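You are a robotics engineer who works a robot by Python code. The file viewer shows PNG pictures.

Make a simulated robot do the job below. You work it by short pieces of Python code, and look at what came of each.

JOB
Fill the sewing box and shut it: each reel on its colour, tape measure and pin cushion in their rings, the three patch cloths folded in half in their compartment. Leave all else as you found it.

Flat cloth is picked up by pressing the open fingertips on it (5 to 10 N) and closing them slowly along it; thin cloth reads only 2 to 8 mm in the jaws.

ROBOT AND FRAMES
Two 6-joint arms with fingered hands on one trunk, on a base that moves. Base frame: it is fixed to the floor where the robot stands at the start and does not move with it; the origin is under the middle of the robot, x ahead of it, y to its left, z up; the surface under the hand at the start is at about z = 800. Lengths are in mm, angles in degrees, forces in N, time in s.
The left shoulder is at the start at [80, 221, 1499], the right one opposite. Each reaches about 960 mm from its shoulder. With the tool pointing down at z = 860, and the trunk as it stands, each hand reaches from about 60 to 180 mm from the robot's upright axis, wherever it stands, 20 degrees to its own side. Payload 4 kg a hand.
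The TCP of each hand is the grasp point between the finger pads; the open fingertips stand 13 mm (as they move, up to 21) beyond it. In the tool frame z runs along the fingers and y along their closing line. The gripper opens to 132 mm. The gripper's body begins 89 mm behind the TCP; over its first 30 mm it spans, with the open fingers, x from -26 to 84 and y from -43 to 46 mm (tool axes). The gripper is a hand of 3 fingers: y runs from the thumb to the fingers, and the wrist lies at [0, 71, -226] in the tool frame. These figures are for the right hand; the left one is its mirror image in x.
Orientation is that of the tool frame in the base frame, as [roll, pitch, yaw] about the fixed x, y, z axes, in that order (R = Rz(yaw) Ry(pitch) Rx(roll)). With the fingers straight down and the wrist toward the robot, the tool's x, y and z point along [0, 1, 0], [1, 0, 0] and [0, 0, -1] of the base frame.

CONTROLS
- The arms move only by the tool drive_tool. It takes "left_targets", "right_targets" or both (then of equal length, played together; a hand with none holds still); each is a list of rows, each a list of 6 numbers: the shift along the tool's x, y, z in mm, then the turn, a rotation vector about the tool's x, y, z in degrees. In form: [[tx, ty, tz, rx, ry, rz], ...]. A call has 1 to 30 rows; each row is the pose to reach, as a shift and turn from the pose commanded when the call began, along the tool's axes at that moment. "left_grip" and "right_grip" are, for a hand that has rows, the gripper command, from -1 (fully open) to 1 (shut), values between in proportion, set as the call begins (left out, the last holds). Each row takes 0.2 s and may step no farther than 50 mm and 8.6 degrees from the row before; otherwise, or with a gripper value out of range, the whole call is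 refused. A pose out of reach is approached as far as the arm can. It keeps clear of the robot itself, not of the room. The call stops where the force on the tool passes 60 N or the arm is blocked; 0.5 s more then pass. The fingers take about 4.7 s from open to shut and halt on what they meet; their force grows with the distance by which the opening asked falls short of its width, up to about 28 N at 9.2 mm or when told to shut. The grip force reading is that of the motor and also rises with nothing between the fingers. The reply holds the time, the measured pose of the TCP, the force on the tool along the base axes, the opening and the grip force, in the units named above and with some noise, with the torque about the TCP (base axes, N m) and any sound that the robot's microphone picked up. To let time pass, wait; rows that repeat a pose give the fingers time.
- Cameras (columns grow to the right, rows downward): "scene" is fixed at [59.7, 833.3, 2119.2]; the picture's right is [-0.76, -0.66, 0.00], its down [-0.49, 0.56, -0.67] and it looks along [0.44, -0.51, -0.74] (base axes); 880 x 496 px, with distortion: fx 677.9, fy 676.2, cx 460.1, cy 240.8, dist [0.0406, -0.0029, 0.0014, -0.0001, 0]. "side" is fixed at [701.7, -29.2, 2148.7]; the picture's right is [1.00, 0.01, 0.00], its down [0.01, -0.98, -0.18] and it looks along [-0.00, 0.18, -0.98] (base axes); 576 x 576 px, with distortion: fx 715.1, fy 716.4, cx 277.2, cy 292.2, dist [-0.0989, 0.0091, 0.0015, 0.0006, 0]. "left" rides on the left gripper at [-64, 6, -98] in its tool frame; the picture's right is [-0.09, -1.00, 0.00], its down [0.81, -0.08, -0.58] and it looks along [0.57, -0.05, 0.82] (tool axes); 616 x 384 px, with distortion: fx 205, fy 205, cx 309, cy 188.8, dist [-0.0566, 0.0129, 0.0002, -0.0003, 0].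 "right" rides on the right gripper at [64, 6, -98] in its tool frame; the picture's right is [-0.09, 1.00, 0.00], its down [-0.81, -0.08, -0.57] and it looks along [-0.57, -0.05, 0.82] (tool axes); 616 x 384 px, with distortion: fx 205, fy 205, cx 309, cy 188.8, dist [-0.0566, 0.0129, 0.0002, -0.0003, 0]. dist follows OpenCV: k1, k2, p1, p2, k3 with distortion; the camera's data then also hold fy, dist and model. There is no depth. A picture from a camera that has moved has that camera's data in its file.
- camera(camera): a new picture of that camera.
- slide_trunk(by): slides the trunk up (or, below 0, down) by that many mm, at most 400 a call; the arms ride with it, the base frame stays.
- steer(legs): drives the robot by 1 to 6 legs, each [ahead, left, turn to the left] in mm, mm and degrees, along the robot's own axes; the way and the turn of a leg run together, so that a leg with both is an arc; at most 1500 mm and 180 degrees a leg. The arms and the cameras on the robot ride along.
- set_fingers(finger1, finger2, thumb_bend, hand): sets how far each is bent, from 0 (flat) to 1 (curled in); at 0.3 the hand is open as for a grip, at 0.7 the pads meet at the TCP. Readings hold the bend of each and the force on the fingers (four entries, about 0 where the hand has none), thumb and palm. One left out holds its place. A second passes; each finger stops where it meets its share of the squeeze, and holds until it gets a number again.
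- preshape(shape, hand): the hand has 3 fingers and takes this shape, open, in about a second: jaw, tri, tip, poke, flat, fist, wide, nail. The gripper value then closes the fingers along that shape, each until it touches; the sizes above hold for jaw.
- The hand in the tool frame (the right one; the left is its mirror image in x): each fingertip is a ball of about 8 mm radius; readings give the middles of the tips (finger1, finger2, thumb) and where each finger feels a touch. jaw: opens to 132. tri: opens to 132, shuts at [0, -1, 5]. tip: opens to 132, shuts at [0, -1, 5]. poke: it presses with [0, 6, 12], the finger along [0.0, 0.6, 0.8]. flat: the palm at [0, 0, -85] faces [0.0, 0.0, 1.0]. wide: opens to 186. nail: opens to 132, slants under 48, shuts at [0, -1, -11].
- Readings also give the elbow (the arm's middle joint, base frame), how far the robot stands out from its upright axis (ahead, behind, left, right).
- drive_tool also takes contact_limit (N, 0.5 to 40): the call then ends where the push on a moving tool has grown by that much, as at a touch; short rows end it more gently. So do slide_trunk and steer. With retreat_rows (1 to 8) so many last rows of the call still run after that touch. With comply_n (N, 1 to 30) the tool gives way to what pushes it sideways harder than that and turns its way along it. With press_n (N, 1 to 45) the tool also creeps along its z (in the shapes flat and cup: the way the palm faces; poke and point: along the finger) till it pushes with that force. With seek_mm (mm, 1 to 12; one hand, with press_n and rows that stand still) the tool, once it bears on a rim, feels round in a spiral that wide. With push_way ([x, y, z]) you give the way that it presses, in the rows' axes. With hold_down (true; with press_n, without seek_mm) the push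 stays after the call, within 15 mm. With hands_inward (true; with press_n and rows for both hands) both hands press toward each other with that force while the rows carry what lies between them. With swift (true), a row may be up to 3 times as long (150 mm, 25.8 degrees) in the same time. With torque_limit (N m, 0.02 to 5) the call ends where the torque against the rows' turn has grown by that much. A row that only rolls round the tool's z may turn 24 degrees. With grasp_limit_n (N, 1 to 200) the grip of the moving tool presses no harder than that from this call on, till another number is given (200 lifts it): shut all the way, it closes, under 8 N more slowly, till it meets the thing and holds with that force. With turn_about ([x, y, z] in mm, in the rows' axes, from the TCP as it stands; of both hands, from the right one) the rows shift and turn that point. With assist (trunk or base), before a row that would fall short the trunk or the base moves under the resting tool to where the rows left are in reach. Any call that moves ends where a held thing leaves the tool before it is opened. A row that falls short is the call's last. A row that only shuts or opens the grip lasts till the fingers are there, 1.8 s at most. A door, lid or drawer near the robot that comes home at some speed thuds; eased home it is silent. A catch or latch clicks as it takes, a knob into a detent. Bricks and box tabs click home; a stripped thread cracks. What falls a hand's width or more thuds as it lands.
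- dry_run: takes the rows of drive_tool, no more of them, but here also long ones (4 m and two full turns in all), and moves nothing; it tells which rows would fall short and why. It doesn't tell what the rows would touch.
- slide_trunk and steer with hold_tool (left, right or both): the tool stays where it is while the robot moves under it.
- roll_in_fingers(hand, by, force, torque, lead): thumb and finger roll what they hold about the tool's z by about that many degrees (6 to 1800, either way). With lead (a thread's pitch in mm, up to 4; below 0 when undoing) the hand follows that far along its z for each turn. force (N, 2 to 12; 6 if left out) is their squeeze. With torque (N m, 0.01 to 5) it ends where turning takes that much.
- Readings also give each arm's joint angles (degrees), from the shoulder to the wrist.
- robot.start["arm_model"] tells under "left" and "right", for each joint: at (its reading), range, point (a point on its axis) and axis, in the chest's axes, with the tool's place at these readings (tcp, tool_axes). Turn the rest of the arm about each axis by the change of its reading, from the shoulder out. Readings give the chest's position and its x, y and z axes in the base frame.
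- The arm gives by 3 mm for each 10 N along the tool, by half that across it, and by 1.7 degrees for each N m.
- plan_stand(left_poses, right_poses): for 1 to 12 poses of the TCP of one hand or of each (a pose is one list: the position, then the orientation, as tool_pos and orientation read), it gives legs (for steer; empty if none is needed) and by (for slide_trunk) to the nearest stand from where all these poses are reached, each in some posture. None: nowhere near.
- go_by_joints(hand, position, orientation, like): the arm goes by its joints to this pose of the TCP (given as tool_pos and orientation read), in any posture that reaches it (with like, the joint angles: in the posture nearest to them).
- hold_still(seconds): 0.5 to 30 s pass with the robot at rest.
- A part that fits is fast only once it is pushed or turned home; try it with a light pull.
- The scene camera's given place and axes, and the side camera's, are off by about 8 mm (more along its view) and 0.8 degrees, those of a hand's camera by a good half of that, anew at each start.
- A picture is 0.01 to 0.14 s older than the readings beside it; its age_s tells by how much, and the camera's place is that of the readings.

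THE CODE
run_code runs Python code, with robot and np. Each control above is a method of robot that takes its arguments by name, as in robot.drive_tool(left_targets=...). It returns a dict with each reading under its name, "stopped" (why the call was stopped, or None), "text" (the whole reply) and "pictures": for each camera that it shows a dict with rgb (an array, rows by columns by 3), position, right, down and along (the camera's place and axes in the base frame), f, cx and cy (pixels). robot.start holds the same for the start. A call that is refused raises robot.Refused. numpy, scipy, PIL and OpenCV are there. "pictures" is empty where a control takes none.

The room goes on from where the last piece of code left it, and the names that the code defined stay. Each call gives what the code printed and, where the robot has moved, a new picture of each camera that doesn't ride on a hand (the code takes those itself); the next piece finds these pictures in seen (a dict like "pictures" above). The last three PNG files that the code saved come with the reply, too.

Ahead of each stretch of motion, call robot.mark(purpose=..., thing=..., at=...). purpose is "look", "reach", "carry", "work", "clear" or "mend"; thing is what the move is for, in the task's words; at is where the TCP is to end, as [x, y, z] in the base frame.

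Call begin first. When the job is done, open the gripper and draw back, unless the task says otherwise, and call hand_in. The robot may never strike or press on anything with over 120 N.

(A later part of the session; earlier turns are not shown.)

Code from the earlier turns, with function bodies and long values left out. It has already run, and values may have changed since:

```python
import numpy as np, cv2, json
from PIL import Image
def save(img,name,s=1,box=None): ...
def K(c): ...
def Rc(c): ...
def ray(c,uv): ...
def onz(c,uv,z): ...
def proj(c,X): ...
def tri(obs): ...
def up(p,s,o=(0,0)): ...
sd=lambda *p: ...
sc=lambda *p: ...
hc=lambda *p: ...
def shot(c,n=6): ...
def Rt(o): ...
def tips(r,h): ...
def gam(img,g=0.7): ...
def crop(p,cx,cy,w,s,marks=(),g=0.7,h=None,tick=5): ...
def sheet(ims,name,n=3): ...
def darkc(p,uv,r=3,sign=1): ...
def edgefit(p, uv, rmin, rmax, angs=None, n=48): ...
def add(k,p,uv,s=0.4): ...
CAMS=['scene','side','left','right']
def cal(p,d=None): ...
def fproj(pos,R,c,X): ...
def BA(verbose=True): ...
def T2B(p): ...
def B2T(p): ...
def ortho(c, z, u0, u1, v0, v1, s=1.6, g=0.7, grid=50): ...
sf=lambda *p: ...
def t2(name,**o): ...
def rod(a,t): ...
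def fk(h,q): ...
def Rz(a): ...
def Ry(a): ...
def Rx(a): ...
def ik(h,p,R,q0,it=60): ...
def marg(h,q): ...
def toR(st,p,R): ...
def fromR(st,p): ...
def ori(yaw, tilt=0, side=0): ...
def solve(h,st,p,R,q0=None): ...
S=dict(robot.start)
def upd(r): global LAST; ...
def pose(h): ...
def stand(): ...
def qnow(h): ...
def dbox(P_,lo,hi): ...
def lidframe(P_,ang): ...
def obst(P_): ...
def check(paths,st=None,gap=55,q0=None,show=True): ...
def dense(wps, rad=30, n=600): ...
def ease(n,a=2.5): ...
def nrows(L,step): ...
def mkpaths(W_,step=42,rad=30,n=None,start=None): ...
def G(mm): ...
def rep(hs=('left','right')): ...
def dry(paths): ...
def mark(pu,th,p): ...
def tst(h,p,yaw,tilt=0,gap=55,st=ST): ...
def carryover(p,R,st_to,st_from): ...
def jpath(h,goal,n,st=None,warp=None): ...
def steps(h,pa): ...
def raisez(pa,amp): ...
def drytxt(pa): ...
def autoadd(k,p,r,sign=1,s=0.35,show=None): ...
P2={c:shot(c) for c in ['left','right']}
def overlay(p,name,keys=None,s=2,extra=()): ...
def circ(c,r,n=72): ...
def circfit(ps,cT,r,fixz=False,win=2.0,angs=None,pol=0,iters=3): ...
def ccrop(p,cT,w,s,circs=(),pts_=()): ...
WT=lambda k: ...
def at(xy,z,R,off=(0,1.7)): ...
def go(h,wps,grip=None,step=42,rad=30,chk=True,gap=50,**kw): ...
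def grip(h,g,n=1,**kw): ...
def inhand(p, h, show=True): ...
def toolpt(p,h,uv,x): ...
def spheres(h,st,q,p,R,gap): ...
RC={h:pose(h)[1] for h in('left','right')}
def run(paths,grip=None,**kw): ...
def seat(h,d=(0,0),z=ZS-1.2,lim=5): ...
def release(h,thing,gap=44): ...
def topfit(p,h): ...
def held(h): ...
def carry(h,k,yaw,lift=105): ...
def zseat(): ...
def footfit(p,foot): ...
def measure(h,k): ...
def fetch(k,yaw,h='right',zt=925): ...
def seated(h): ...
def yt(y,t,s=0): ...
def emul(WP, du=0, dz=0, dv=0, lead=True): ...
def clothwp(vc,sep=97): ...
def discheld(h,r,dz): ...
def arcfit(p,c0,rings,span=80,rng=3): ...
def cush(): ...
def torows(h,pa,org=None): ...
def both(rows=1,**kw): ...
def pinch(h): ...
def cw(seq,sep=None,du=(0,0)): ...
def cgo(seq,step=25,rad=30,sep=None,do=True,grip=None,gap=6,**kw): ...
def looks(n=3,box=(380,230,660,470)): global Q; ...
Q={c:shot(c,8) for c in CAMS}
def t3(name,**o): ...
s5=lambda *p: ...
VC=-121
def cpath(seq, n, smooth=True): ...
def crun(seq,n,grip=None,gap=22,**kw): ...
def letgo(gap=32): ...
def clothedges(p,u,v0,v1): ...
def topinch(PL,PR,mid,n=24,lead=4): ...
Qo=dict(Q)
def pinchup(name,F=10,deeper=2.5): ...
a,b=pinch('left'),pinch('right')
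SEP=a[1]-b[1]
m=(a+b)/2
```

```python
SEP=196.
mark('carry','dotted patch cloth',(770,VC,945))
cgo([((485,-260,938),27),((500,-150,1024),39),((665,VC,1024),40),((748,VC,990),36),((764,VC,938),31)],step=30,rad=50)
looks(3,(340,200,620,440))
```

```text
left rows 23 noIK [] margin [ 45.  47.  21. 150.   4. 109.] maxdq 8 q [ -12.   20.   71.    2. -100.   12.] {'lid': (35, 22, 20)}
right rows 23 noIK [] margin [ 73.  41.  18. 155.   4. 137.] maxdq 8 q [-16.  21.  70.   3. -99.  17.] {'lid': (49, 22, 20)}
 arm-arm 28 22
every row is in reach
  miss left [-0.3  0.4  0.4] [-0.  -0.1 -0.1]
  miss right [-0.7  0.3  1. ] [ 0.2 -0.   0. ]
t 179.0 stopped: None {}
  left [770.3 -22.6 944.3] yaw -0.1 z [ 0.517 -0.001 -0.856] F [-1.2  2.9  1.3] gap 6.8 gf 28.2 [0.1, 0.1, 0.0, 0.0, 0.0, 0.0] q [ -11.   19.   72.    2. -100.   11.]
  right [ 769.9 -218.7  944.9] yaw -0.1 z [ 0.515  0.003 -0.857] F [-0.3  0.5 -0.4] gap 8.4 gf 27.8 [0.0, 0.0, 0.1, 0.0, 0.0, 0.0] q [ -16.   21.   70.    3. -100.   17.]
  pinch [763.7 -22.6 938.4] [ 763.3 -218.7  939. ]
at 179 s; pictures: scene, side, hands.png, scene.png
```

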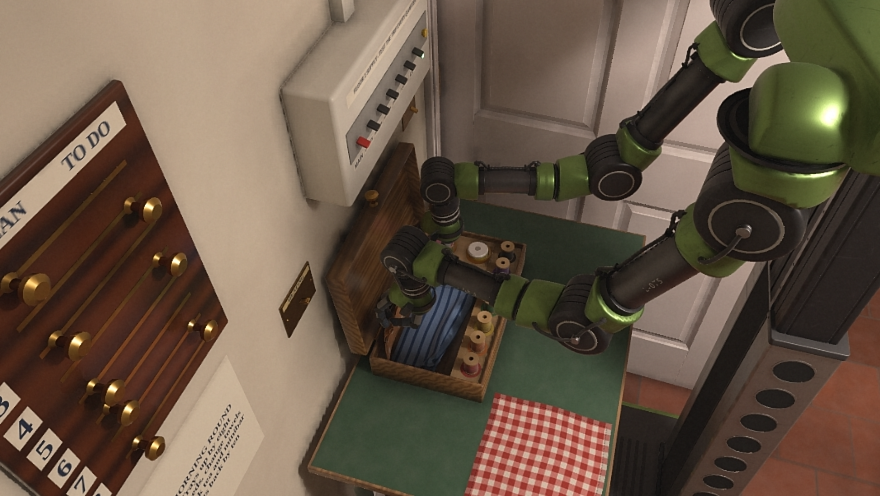

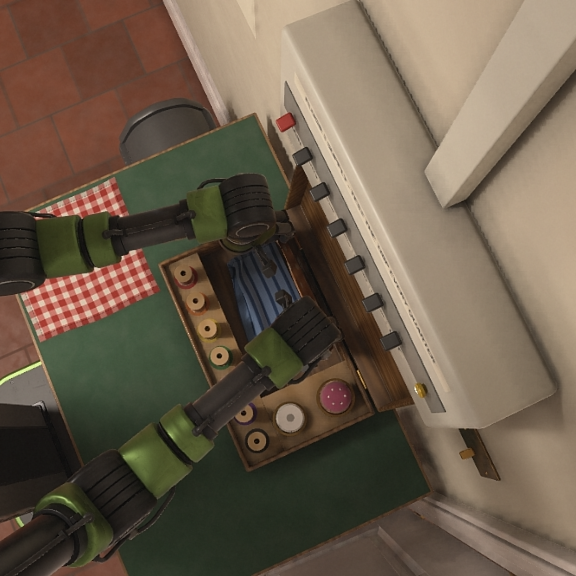

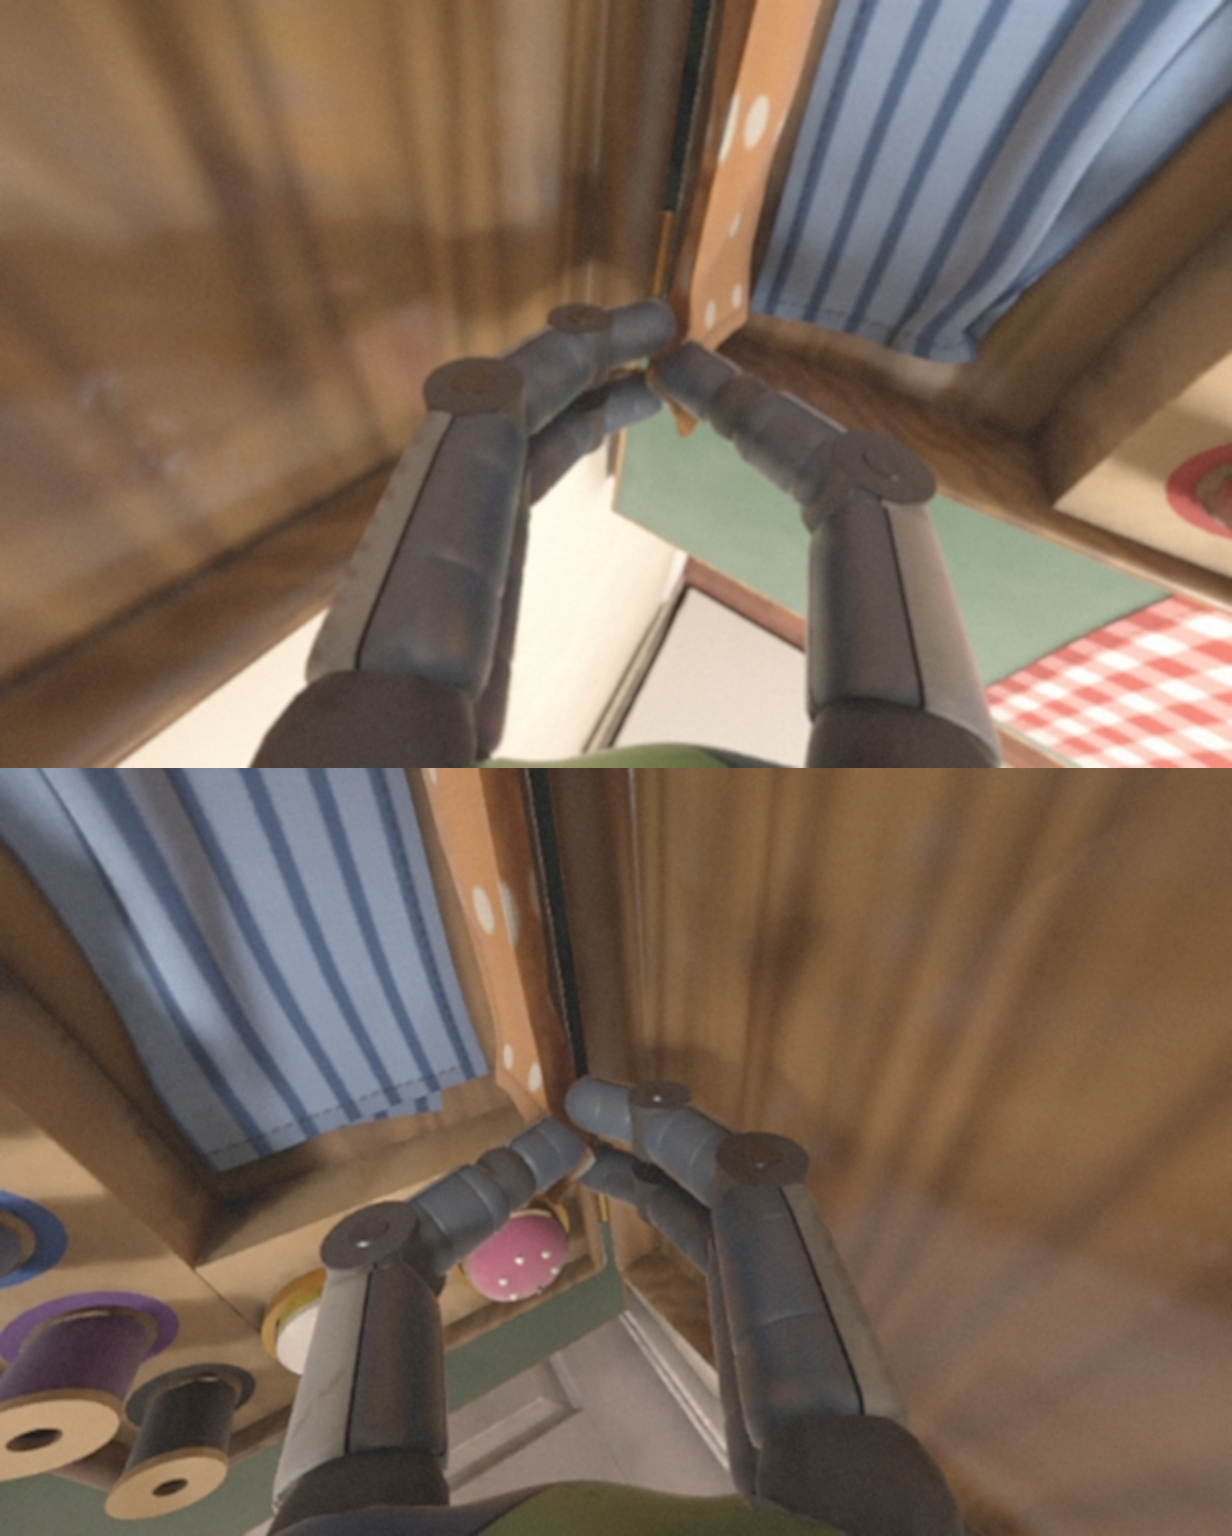

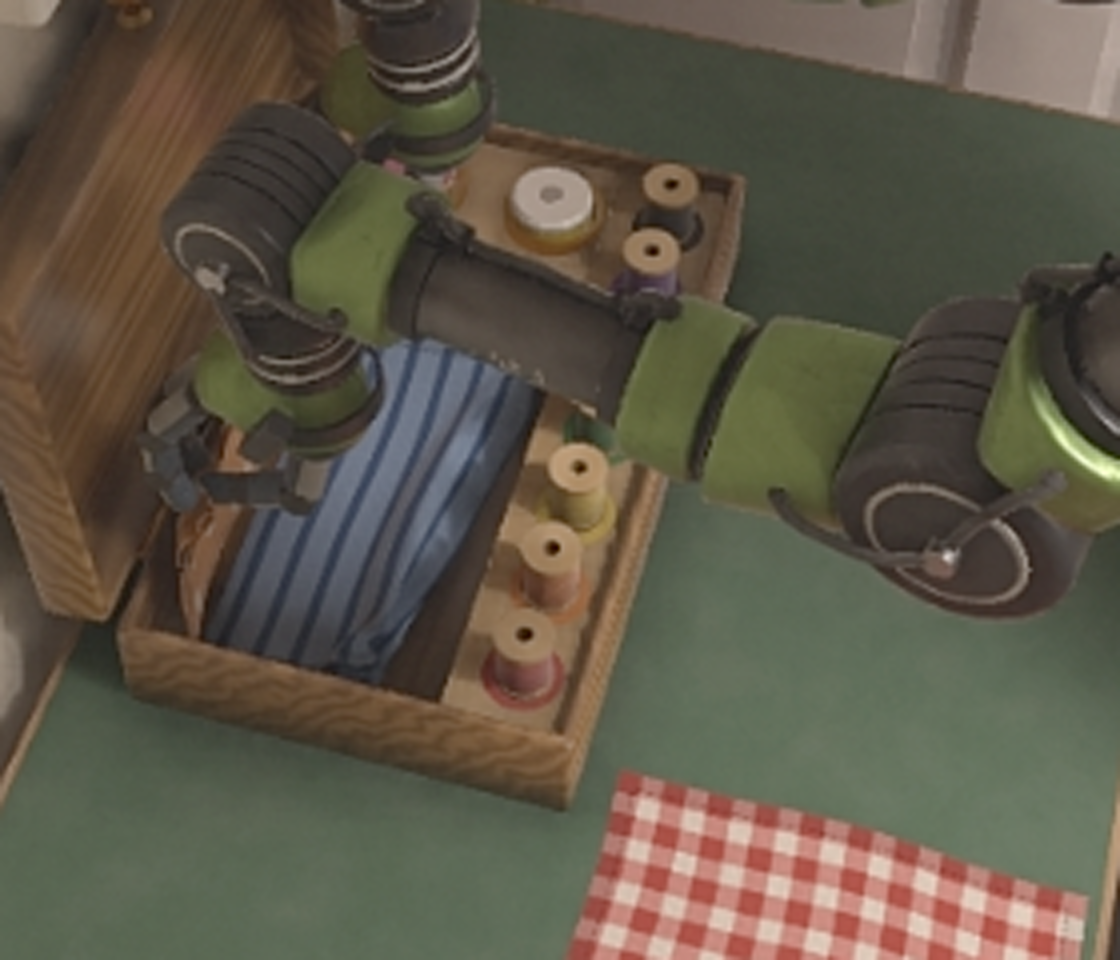

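```python
CQ={c:cal(Q[c]) for c in CAMS}; hem=t3('hem L',scene=up((197,636),4,(340,200)),left=hc(747,320))
Lh=pinch('left')[2]-hem[2]; ou=hem[0]-pinch('left')[0]; print(Lh,ou)
vl,vr=-23.,-219.; u0=779-ou; zt=809+Lh
assert 95<Lh<118 and abs(ou)<12
seq=[((u0,vl,zt+6),(u0,vr,zt+6),29),((u0-5,vl,zt-3),(u0-5,vr,zt-3),28),((u0-25,vl,zt-15),(u0-25,vr,zt-15),26),((718,vl,871),(718,vr,869),19),((677,vl,843),(677,vr,838),13)]
mark('work','dotted patch cloth',(686,VC,845))
crun(seq,18,gap=14); looks(3,(340,200,620,440))
```

```text
hem L [763.   4. 832.] [array([0.3, 0.1]), array([-0.7, -0.1])]
106.05109530981042 -0.584271894297558
left rows 18 noIK [] margin [ 95.  87.  51. 159.  14. 161.] maxdq 4 q [ -12.   22.   53.    5. -101.   11.] {'table': (30, 17, 27), 'wall': (51, 2, 20), 'lid': (27, 5, 19), 'box': (14, 17, 29)}
right rows 18 noIK [] margin [ 91.  88.  47. 156.  16. 155.] maxdq 4 q [-16.  24.  49.   8. -98.  16.] {'table': (25, 17, 27), 'wall': (51, 2, 20), 'lid': (27, 5, 19), 'knob': (52, 3, 12), 'box': (10, 17, 29)}
 arm-arm 28 4
every row is in reach
  miss left [ 0.2 -0.3 -0.1] [ 0.1 -0.1  0.2]
  miss right [-0.2  0.5  0.1] [ 0.1 -0.1 -0. ]
t 183.0 stopped: None {}
  left [685.3 -23.3 846.5] yaw 0.2 z [ 0.227  0.002 -0.974] F [-0.5  2.8  1.6] gap 6.8 gf 27.9 [0.0, 0.0, 0.0, 0.0, 0.1, 0.1] q [ -12.   21.   54.    5. -101.   12.]
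  right [ 684.9 -218.5  841.7] yaw -0.0 z [ 0.227  0.002 -0.974] F [1.1 1.3 0.4] gap 6.5 gf 27.8 [0.1, 0.0, 0.0, 0.1, 0.1, 0.0] q [-17.  24.  49.   8. -98.  16.]
  pinch [677.2 -23.3 842.9] [ 676.8 -218.5  838.1]
at 183 s; pictures: scene, side, hands.png, scene.png
```

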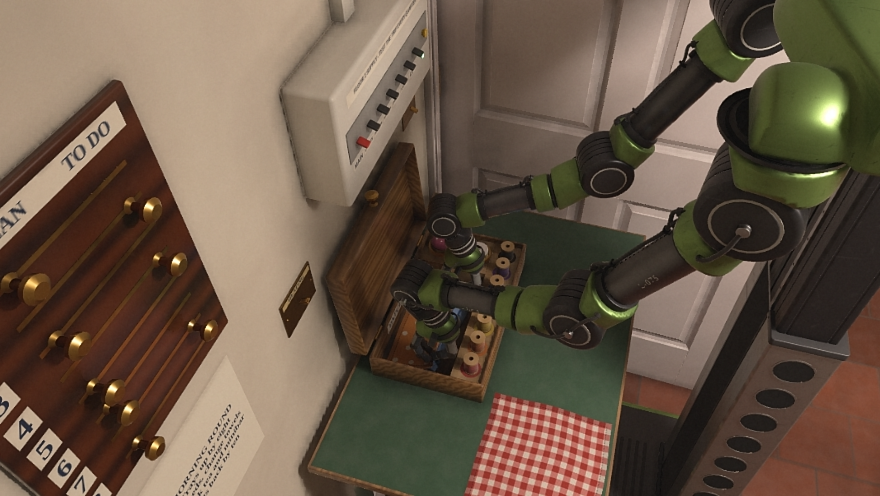

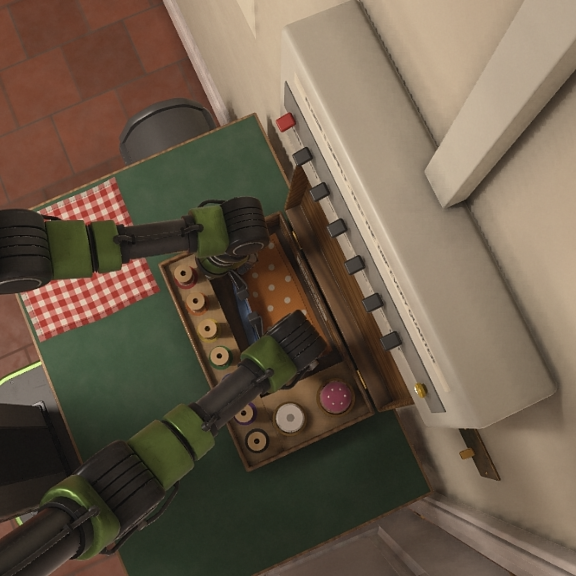

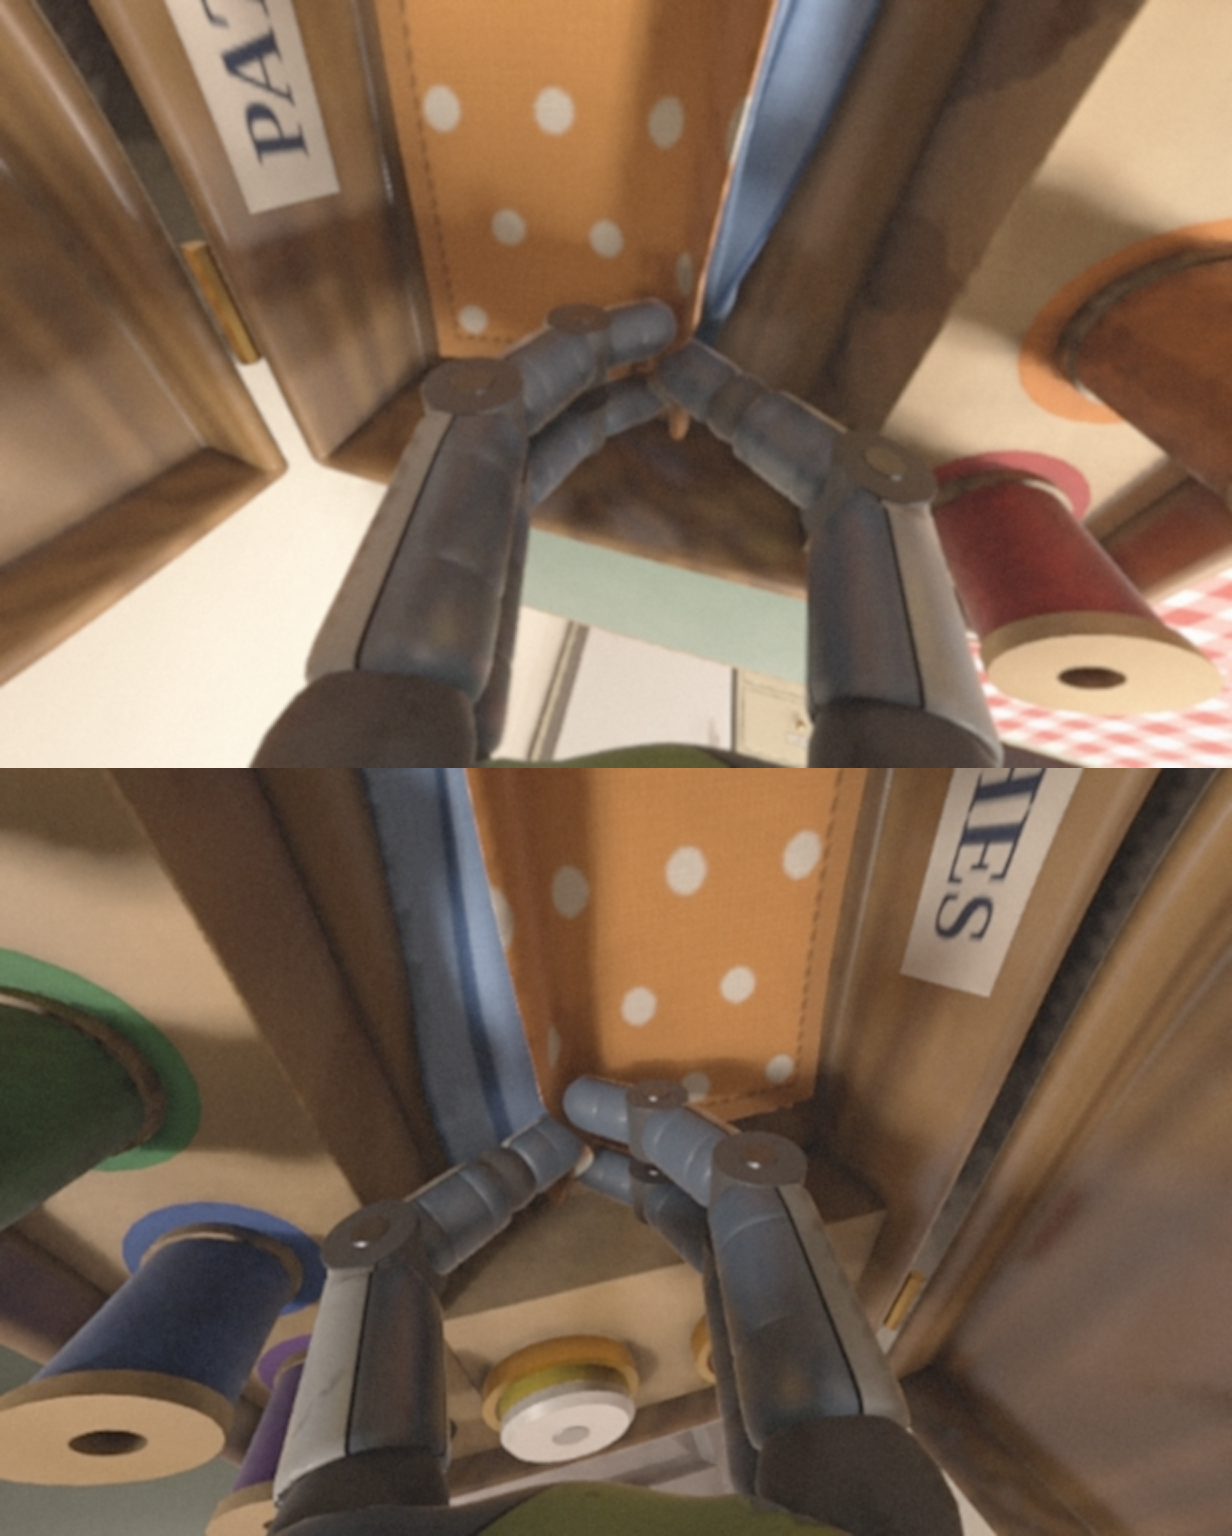

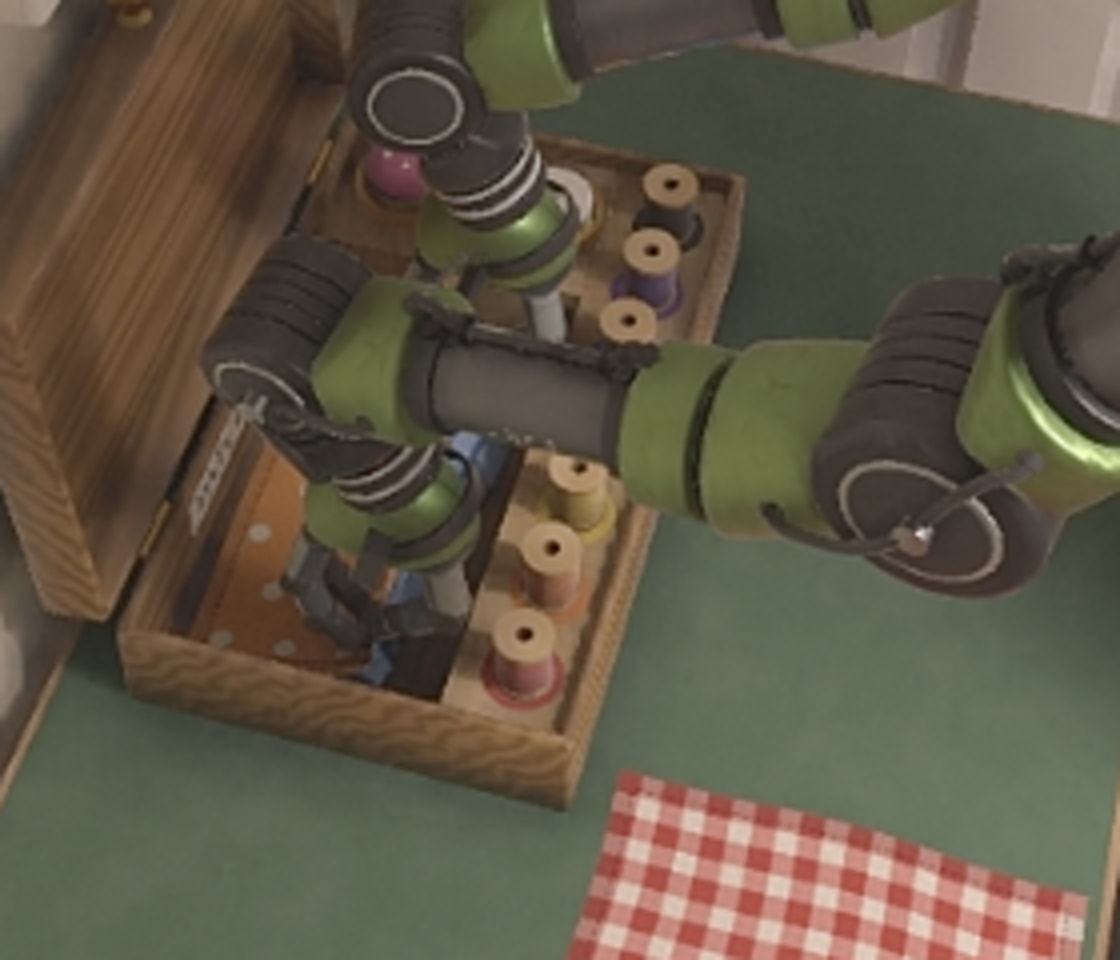

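```python
mark('clear','dotted patch cloth',pose('left')[0]+[0,0,8])
letgo(32)
Image.fromarray(np.hstack([ortho(cal(Qo['side']),802.5,250,560,-20,280,2.5,grid=25),ortho(cal(P2['left']),802.5,250,560,-20,280,2.5,grid=25)])).save('a.png')
```

```text
miss left [-0.1 -0.2 -0.1] [0.07 0.03 0.04]
  miss right [ 0.2 -0.8 -0.2] [ 0.07 -0.07 -0.  ]
t 185.4 stopped: None {}
  left [687.2 -23.5 854.4] yaw 0.1 z [ 0.225  0.002 -0.974] F [-0.9  3.4  0.8] gap 31.0 gf 0.0 [0.0, 0.0, 0.0, 0.0, 0.0, 0.0] q [ -12.   21.   56.    5. -103.   12.]
  right [ 687.1 -219.2  849.5] yaw -0.0 z [ 0.227  0.002 -0.974] F [0.9 0.5 0.6] gap 31.3 gf 0.0 [0.0, 0.1, 0.1, 0.1, 0.1, 0.0] q [ -17.   24.   51.    8. -100.   16.]
at 185 s; pictures: scene, side, a.png
```

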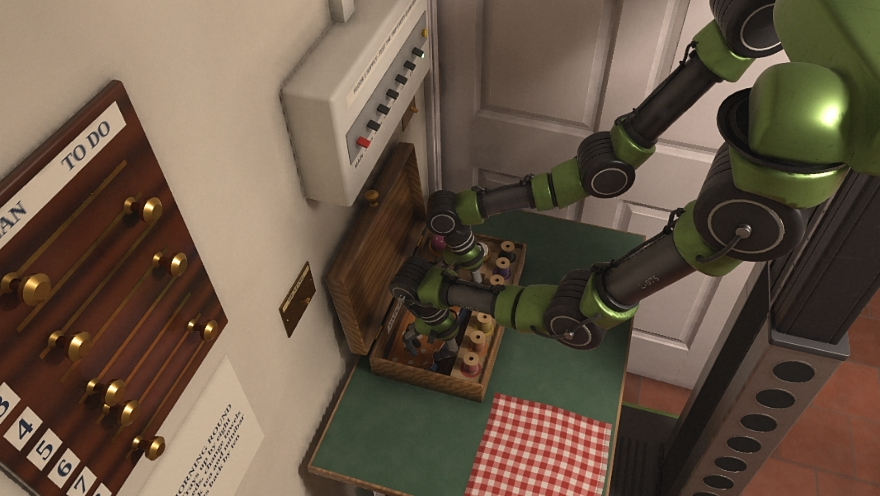

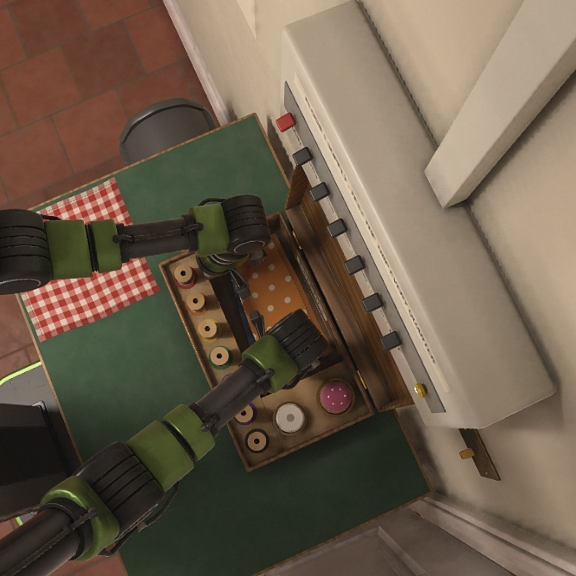

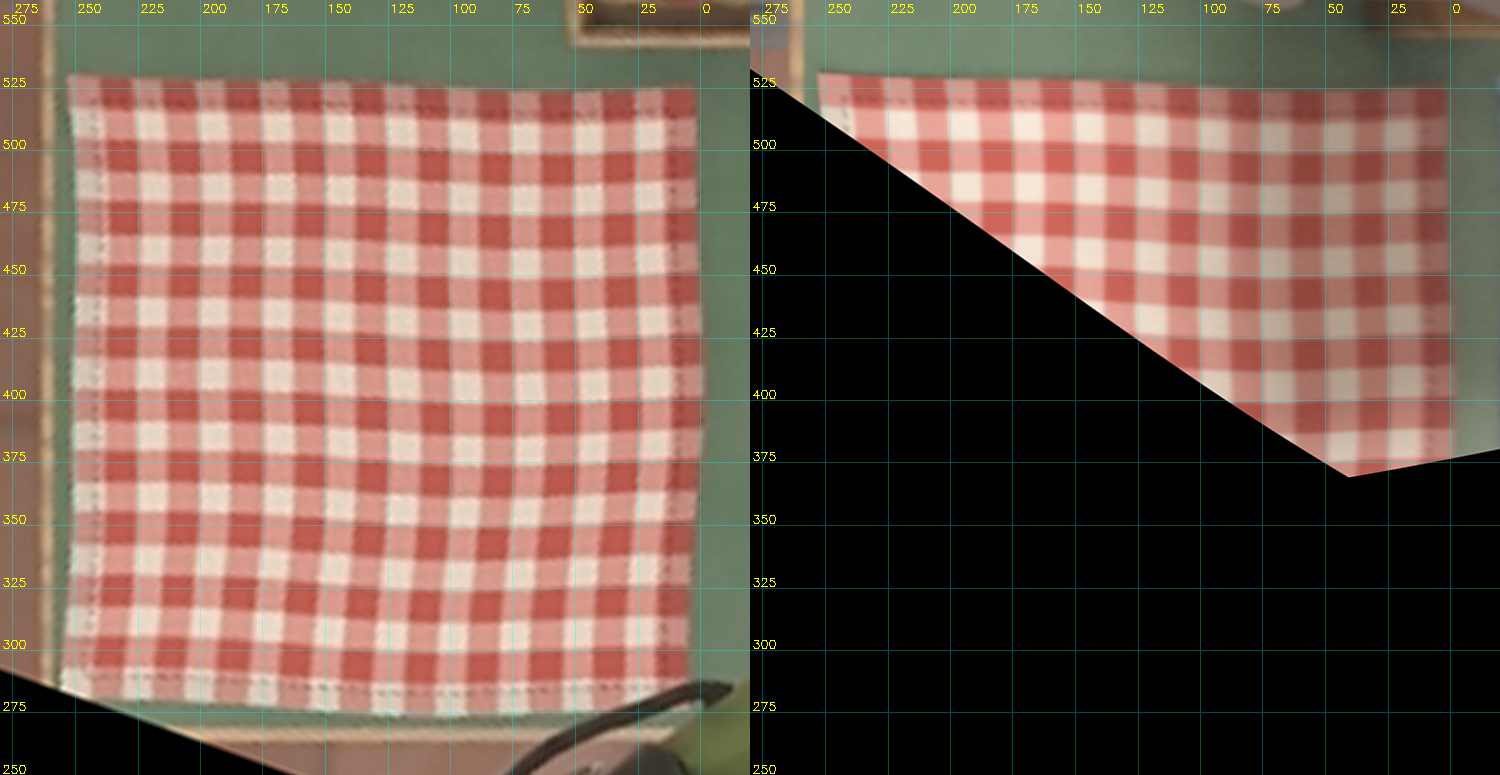

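```python
PL=np.array([404.5,223,819]); PR=np.array([400.5,27,819])
st_={h:(pose(h)[0],RC[h]) for h in('left','right')}
WP={h:[(st_[h][0]+[2,0,45],ori(0,18)),(np.array([680,st_[h][0][1],945.]),ori(0,29)),(np.array([555,st_[h][0][1]+70,937.]),ori(0,29)),(np.array([470,P_[1]-45,895.]),ori(0,21)),(P_+[4,0,25],ori(0,6)),(P_,ori(0,0.3))] for h,P_ in[('left',PL),('right',PR)]}
pa=mkpaths(WP,38,[20,25,45,45,20],start=st_); check(pa,gap=32); t=drytxt(pa); print(t); print([tuple(int(x) for x in p) for p,_ in pa['left']])
if 'would' not in t:
    mark('reach','checked patch cloth',PL); run(pa)
    looks(3,(340,200,680,496))
    Image.fromarray(ortho(cal(Q['side']),816,600,820,-300,60,3.5)).save('a.png')
```

```text
left rows 17 noIK [] margin [ 77.  47.  37. 144.   5. 139.] maxdq 12 q [  29.  -10.   85.  -20. -110.  -31.] {'table': (6, 16, 27), 'box': (20, 0, 28)}
right rows 17 noIK [] margin [ 48.  63.  48. 131.   8. 113.] maxdq 13 q [-57.  19.  51.  33. -93.  53.] {'table': (6, 16, 27), 'box': (18, 0, 28)}
 arm-arm 26 10
every row is in reach
left fingertips at the last pose, as now bent (base frame): [[304.0, 370.0, 813.0], [294.0, 392.0, 813.0], [254.0, 361.0, 814.0]]
right fingertips at the last pose, as now bent (base frame): [[370.0, 211.0, 814.0], [380.0, 189.0, 814.0], [330.0, 179.0, 815.0]]
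[(687, -23, 865), (688, -23, 890), (685, -23, 919), (674, -19, 940), (647, -5, 942), (616, 12, 940), (585, 29, 938), (558, 50, 934), (536, 75, 927), (517, 104, 918), (499, 132, 909), (480, 160, 899), (458, 183, 885), (435, 202, 866), (413, 219, 846), (405, 222, 828), (404, 223, 819)]
  miss left [-0.1  0.5 -0.1] [-0.1  0.1 -0.2]
  miss right [-0.6  0.7  0.4] [0.1 0.1 0. ]
t 189.4 stopped: None {}
  left [404.4 223.5 818.9] yaw -0.2 z [ 0.003 -0.002 -1.   ] F [-0.7  3.6  1.6] gap 31.0 gf 0.1 [0.0, 0.1, 0.0, 0.0, 0.0, 0.1] q [  30.  -10.   85.  -20. -110.  -31.]
  right [399.9  27.7 819.4] yaw -0.0 z [ 0.003  0.002 -1.   ] F [2.  1.4 0.8] gap 31.3 gf 0.0 [0.0, 0.0, 0.0, 0.0, 0.0, 0.0] q [-57.  19.  50.  33. -93.  52.]
at 189 s; pictures: scene, side, hands.png, scene.png, a.png
```

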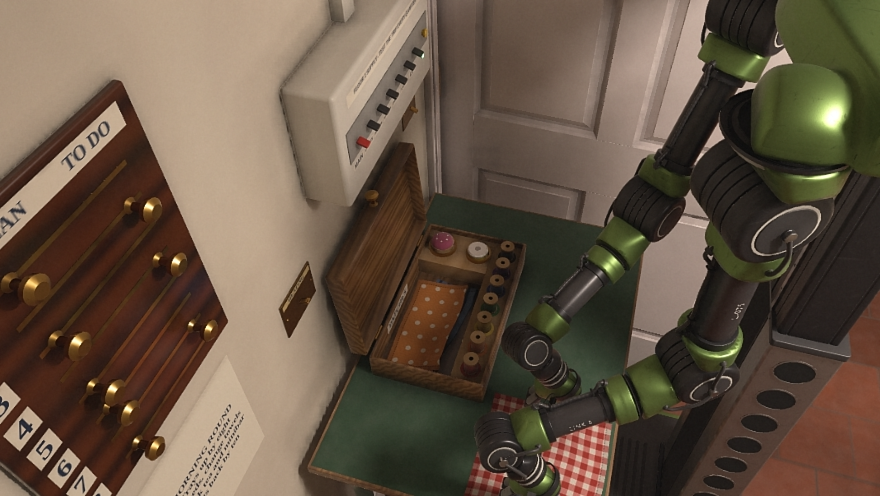

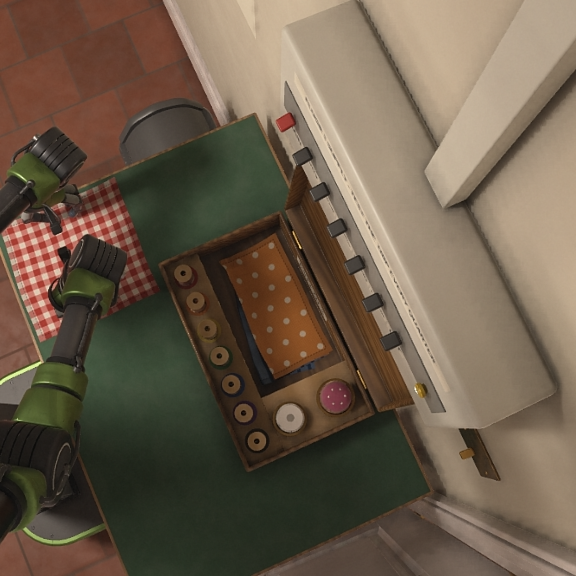

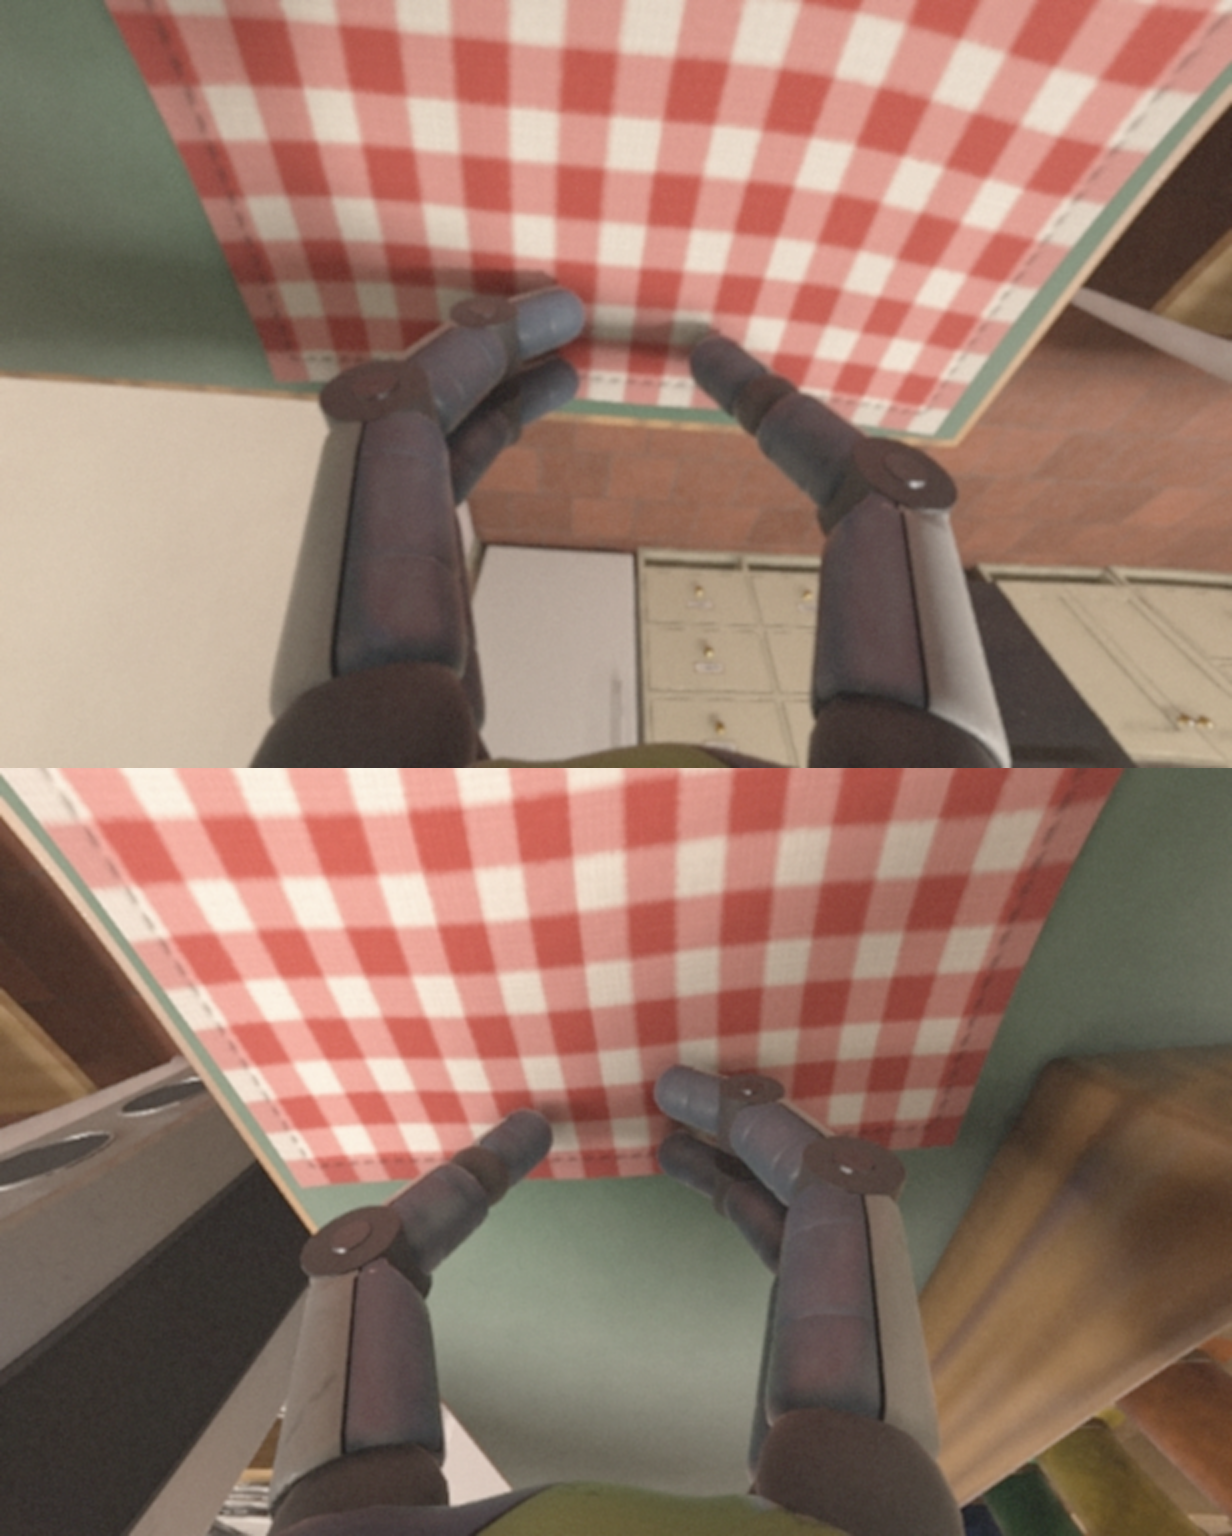

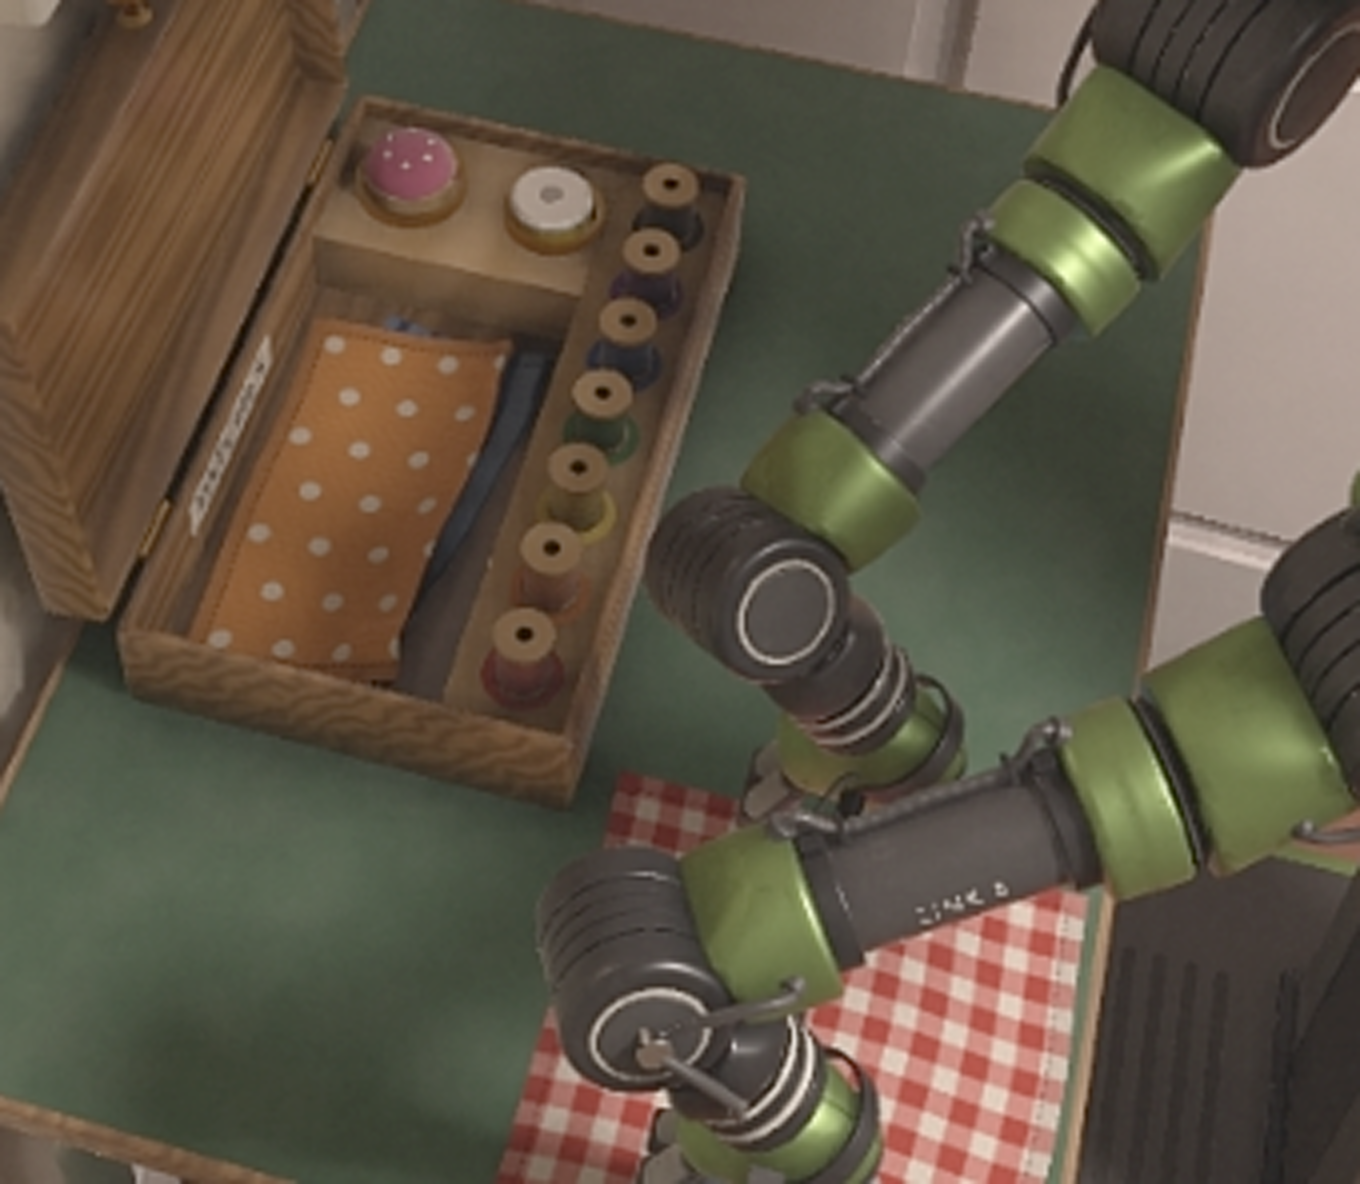

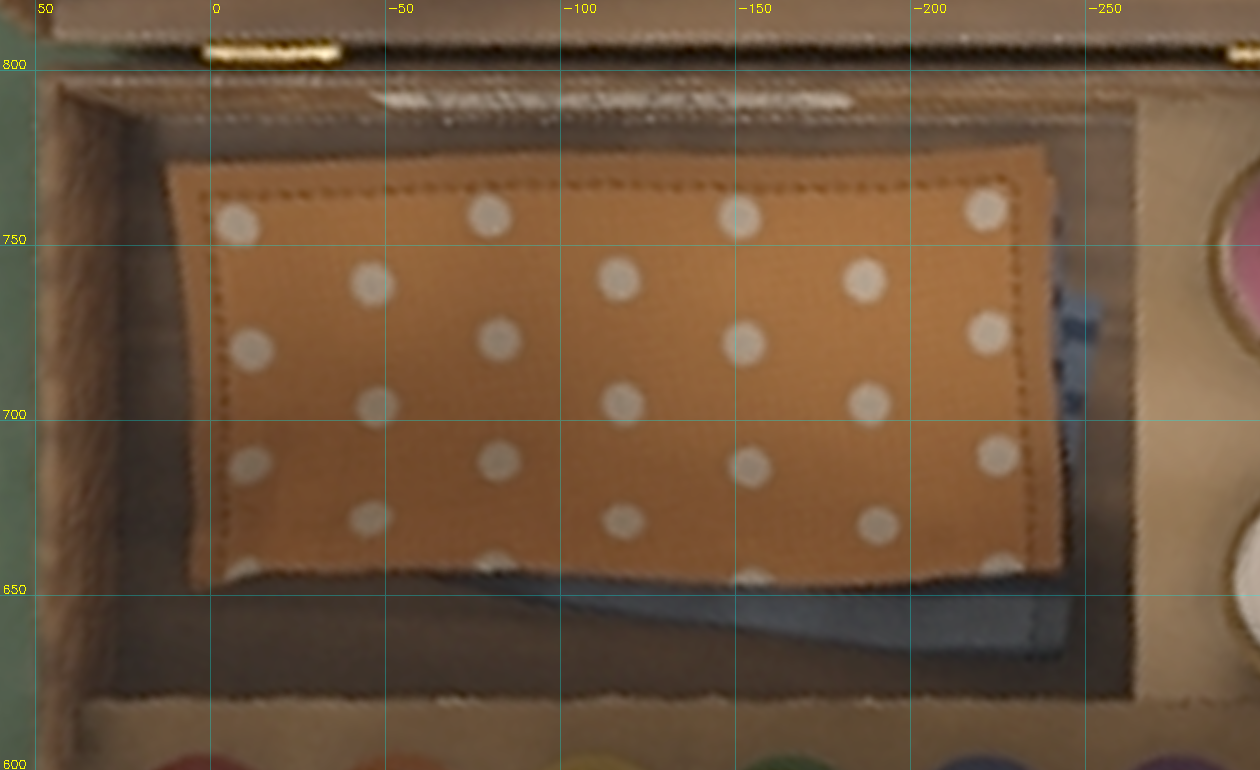

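```python
pinchup('checked patch cloth')
looks(3,(340,200,680,496))
Image.fromarray(np.hstack([ortho(cal(Q['left']),802.5,260,550,125,275,3,grid=25),ortho(cal(Q['right']),802.5,260,550,-25,125,3,grid=25)])).save('a.png')
```

```text
miss left [ 0.6  0.4 -3. ] [ 0.   0.1 -0.2]
  miss right [ 0.5  0.1 -3.8] [0.2 0.1 0. ]
t 190.9 stopped: None {}
  left [405.1 223.9 814.9] yaw -0.2 z [ 0.002 -0.    -1.   ] F [-0.9  2.5  8.9] gap 31.9 gf 0.2 [0.0, 0.1, 0.0, 0.0, 0.0, 0.0] q [  30.   -9.   84.  -20. -109.  -31.]
  right [400.4  27.8 814.6] yaw -0.0 z [ 0.002  0.003 -1.   ] F [ 0.9 -1.2 11.2] gap 32.5 gf 0.1 [0.1, 0.0, 0.0, 0.1, 0.2, 0.0] q [-57.  20.  48.  33. -92.  51.]
t 194.6 stopped: None {}
  left [404.8 223.8 812.6] yaw -0.2 z [-0.  0. -1.] F [-1.1  1.4  9.2] gap 4.7 gf 27.9 [0.0, 0.0, 0.1, 0.0, 0.1, 0.0] q [  30.   -9.   83.  -20. -109.  -31.]
  right [400.   29.6 814.5] yaw -0.0 z [ 0.003  0.003 -1.   ] F [ 1.4  1.7 14.4] gap 0.0 gf 27.5 [0.0, 0.1, 0.1, 0.0, 0.0, 0.1] q [-57.  20.  47.  33. -91.  51.]
[[-11.0, -0.9, 3.4], [12.1, -2.3, 2.9], [0.4, -14.4, 1.5]] [[11.5, 3.6, 5.1], [-12.1, 5.5, 5.6], [-0.1, -7.3, 3.2]]
at 195 s; pictures: scene, side, hands.png, scene.png, a.png
```

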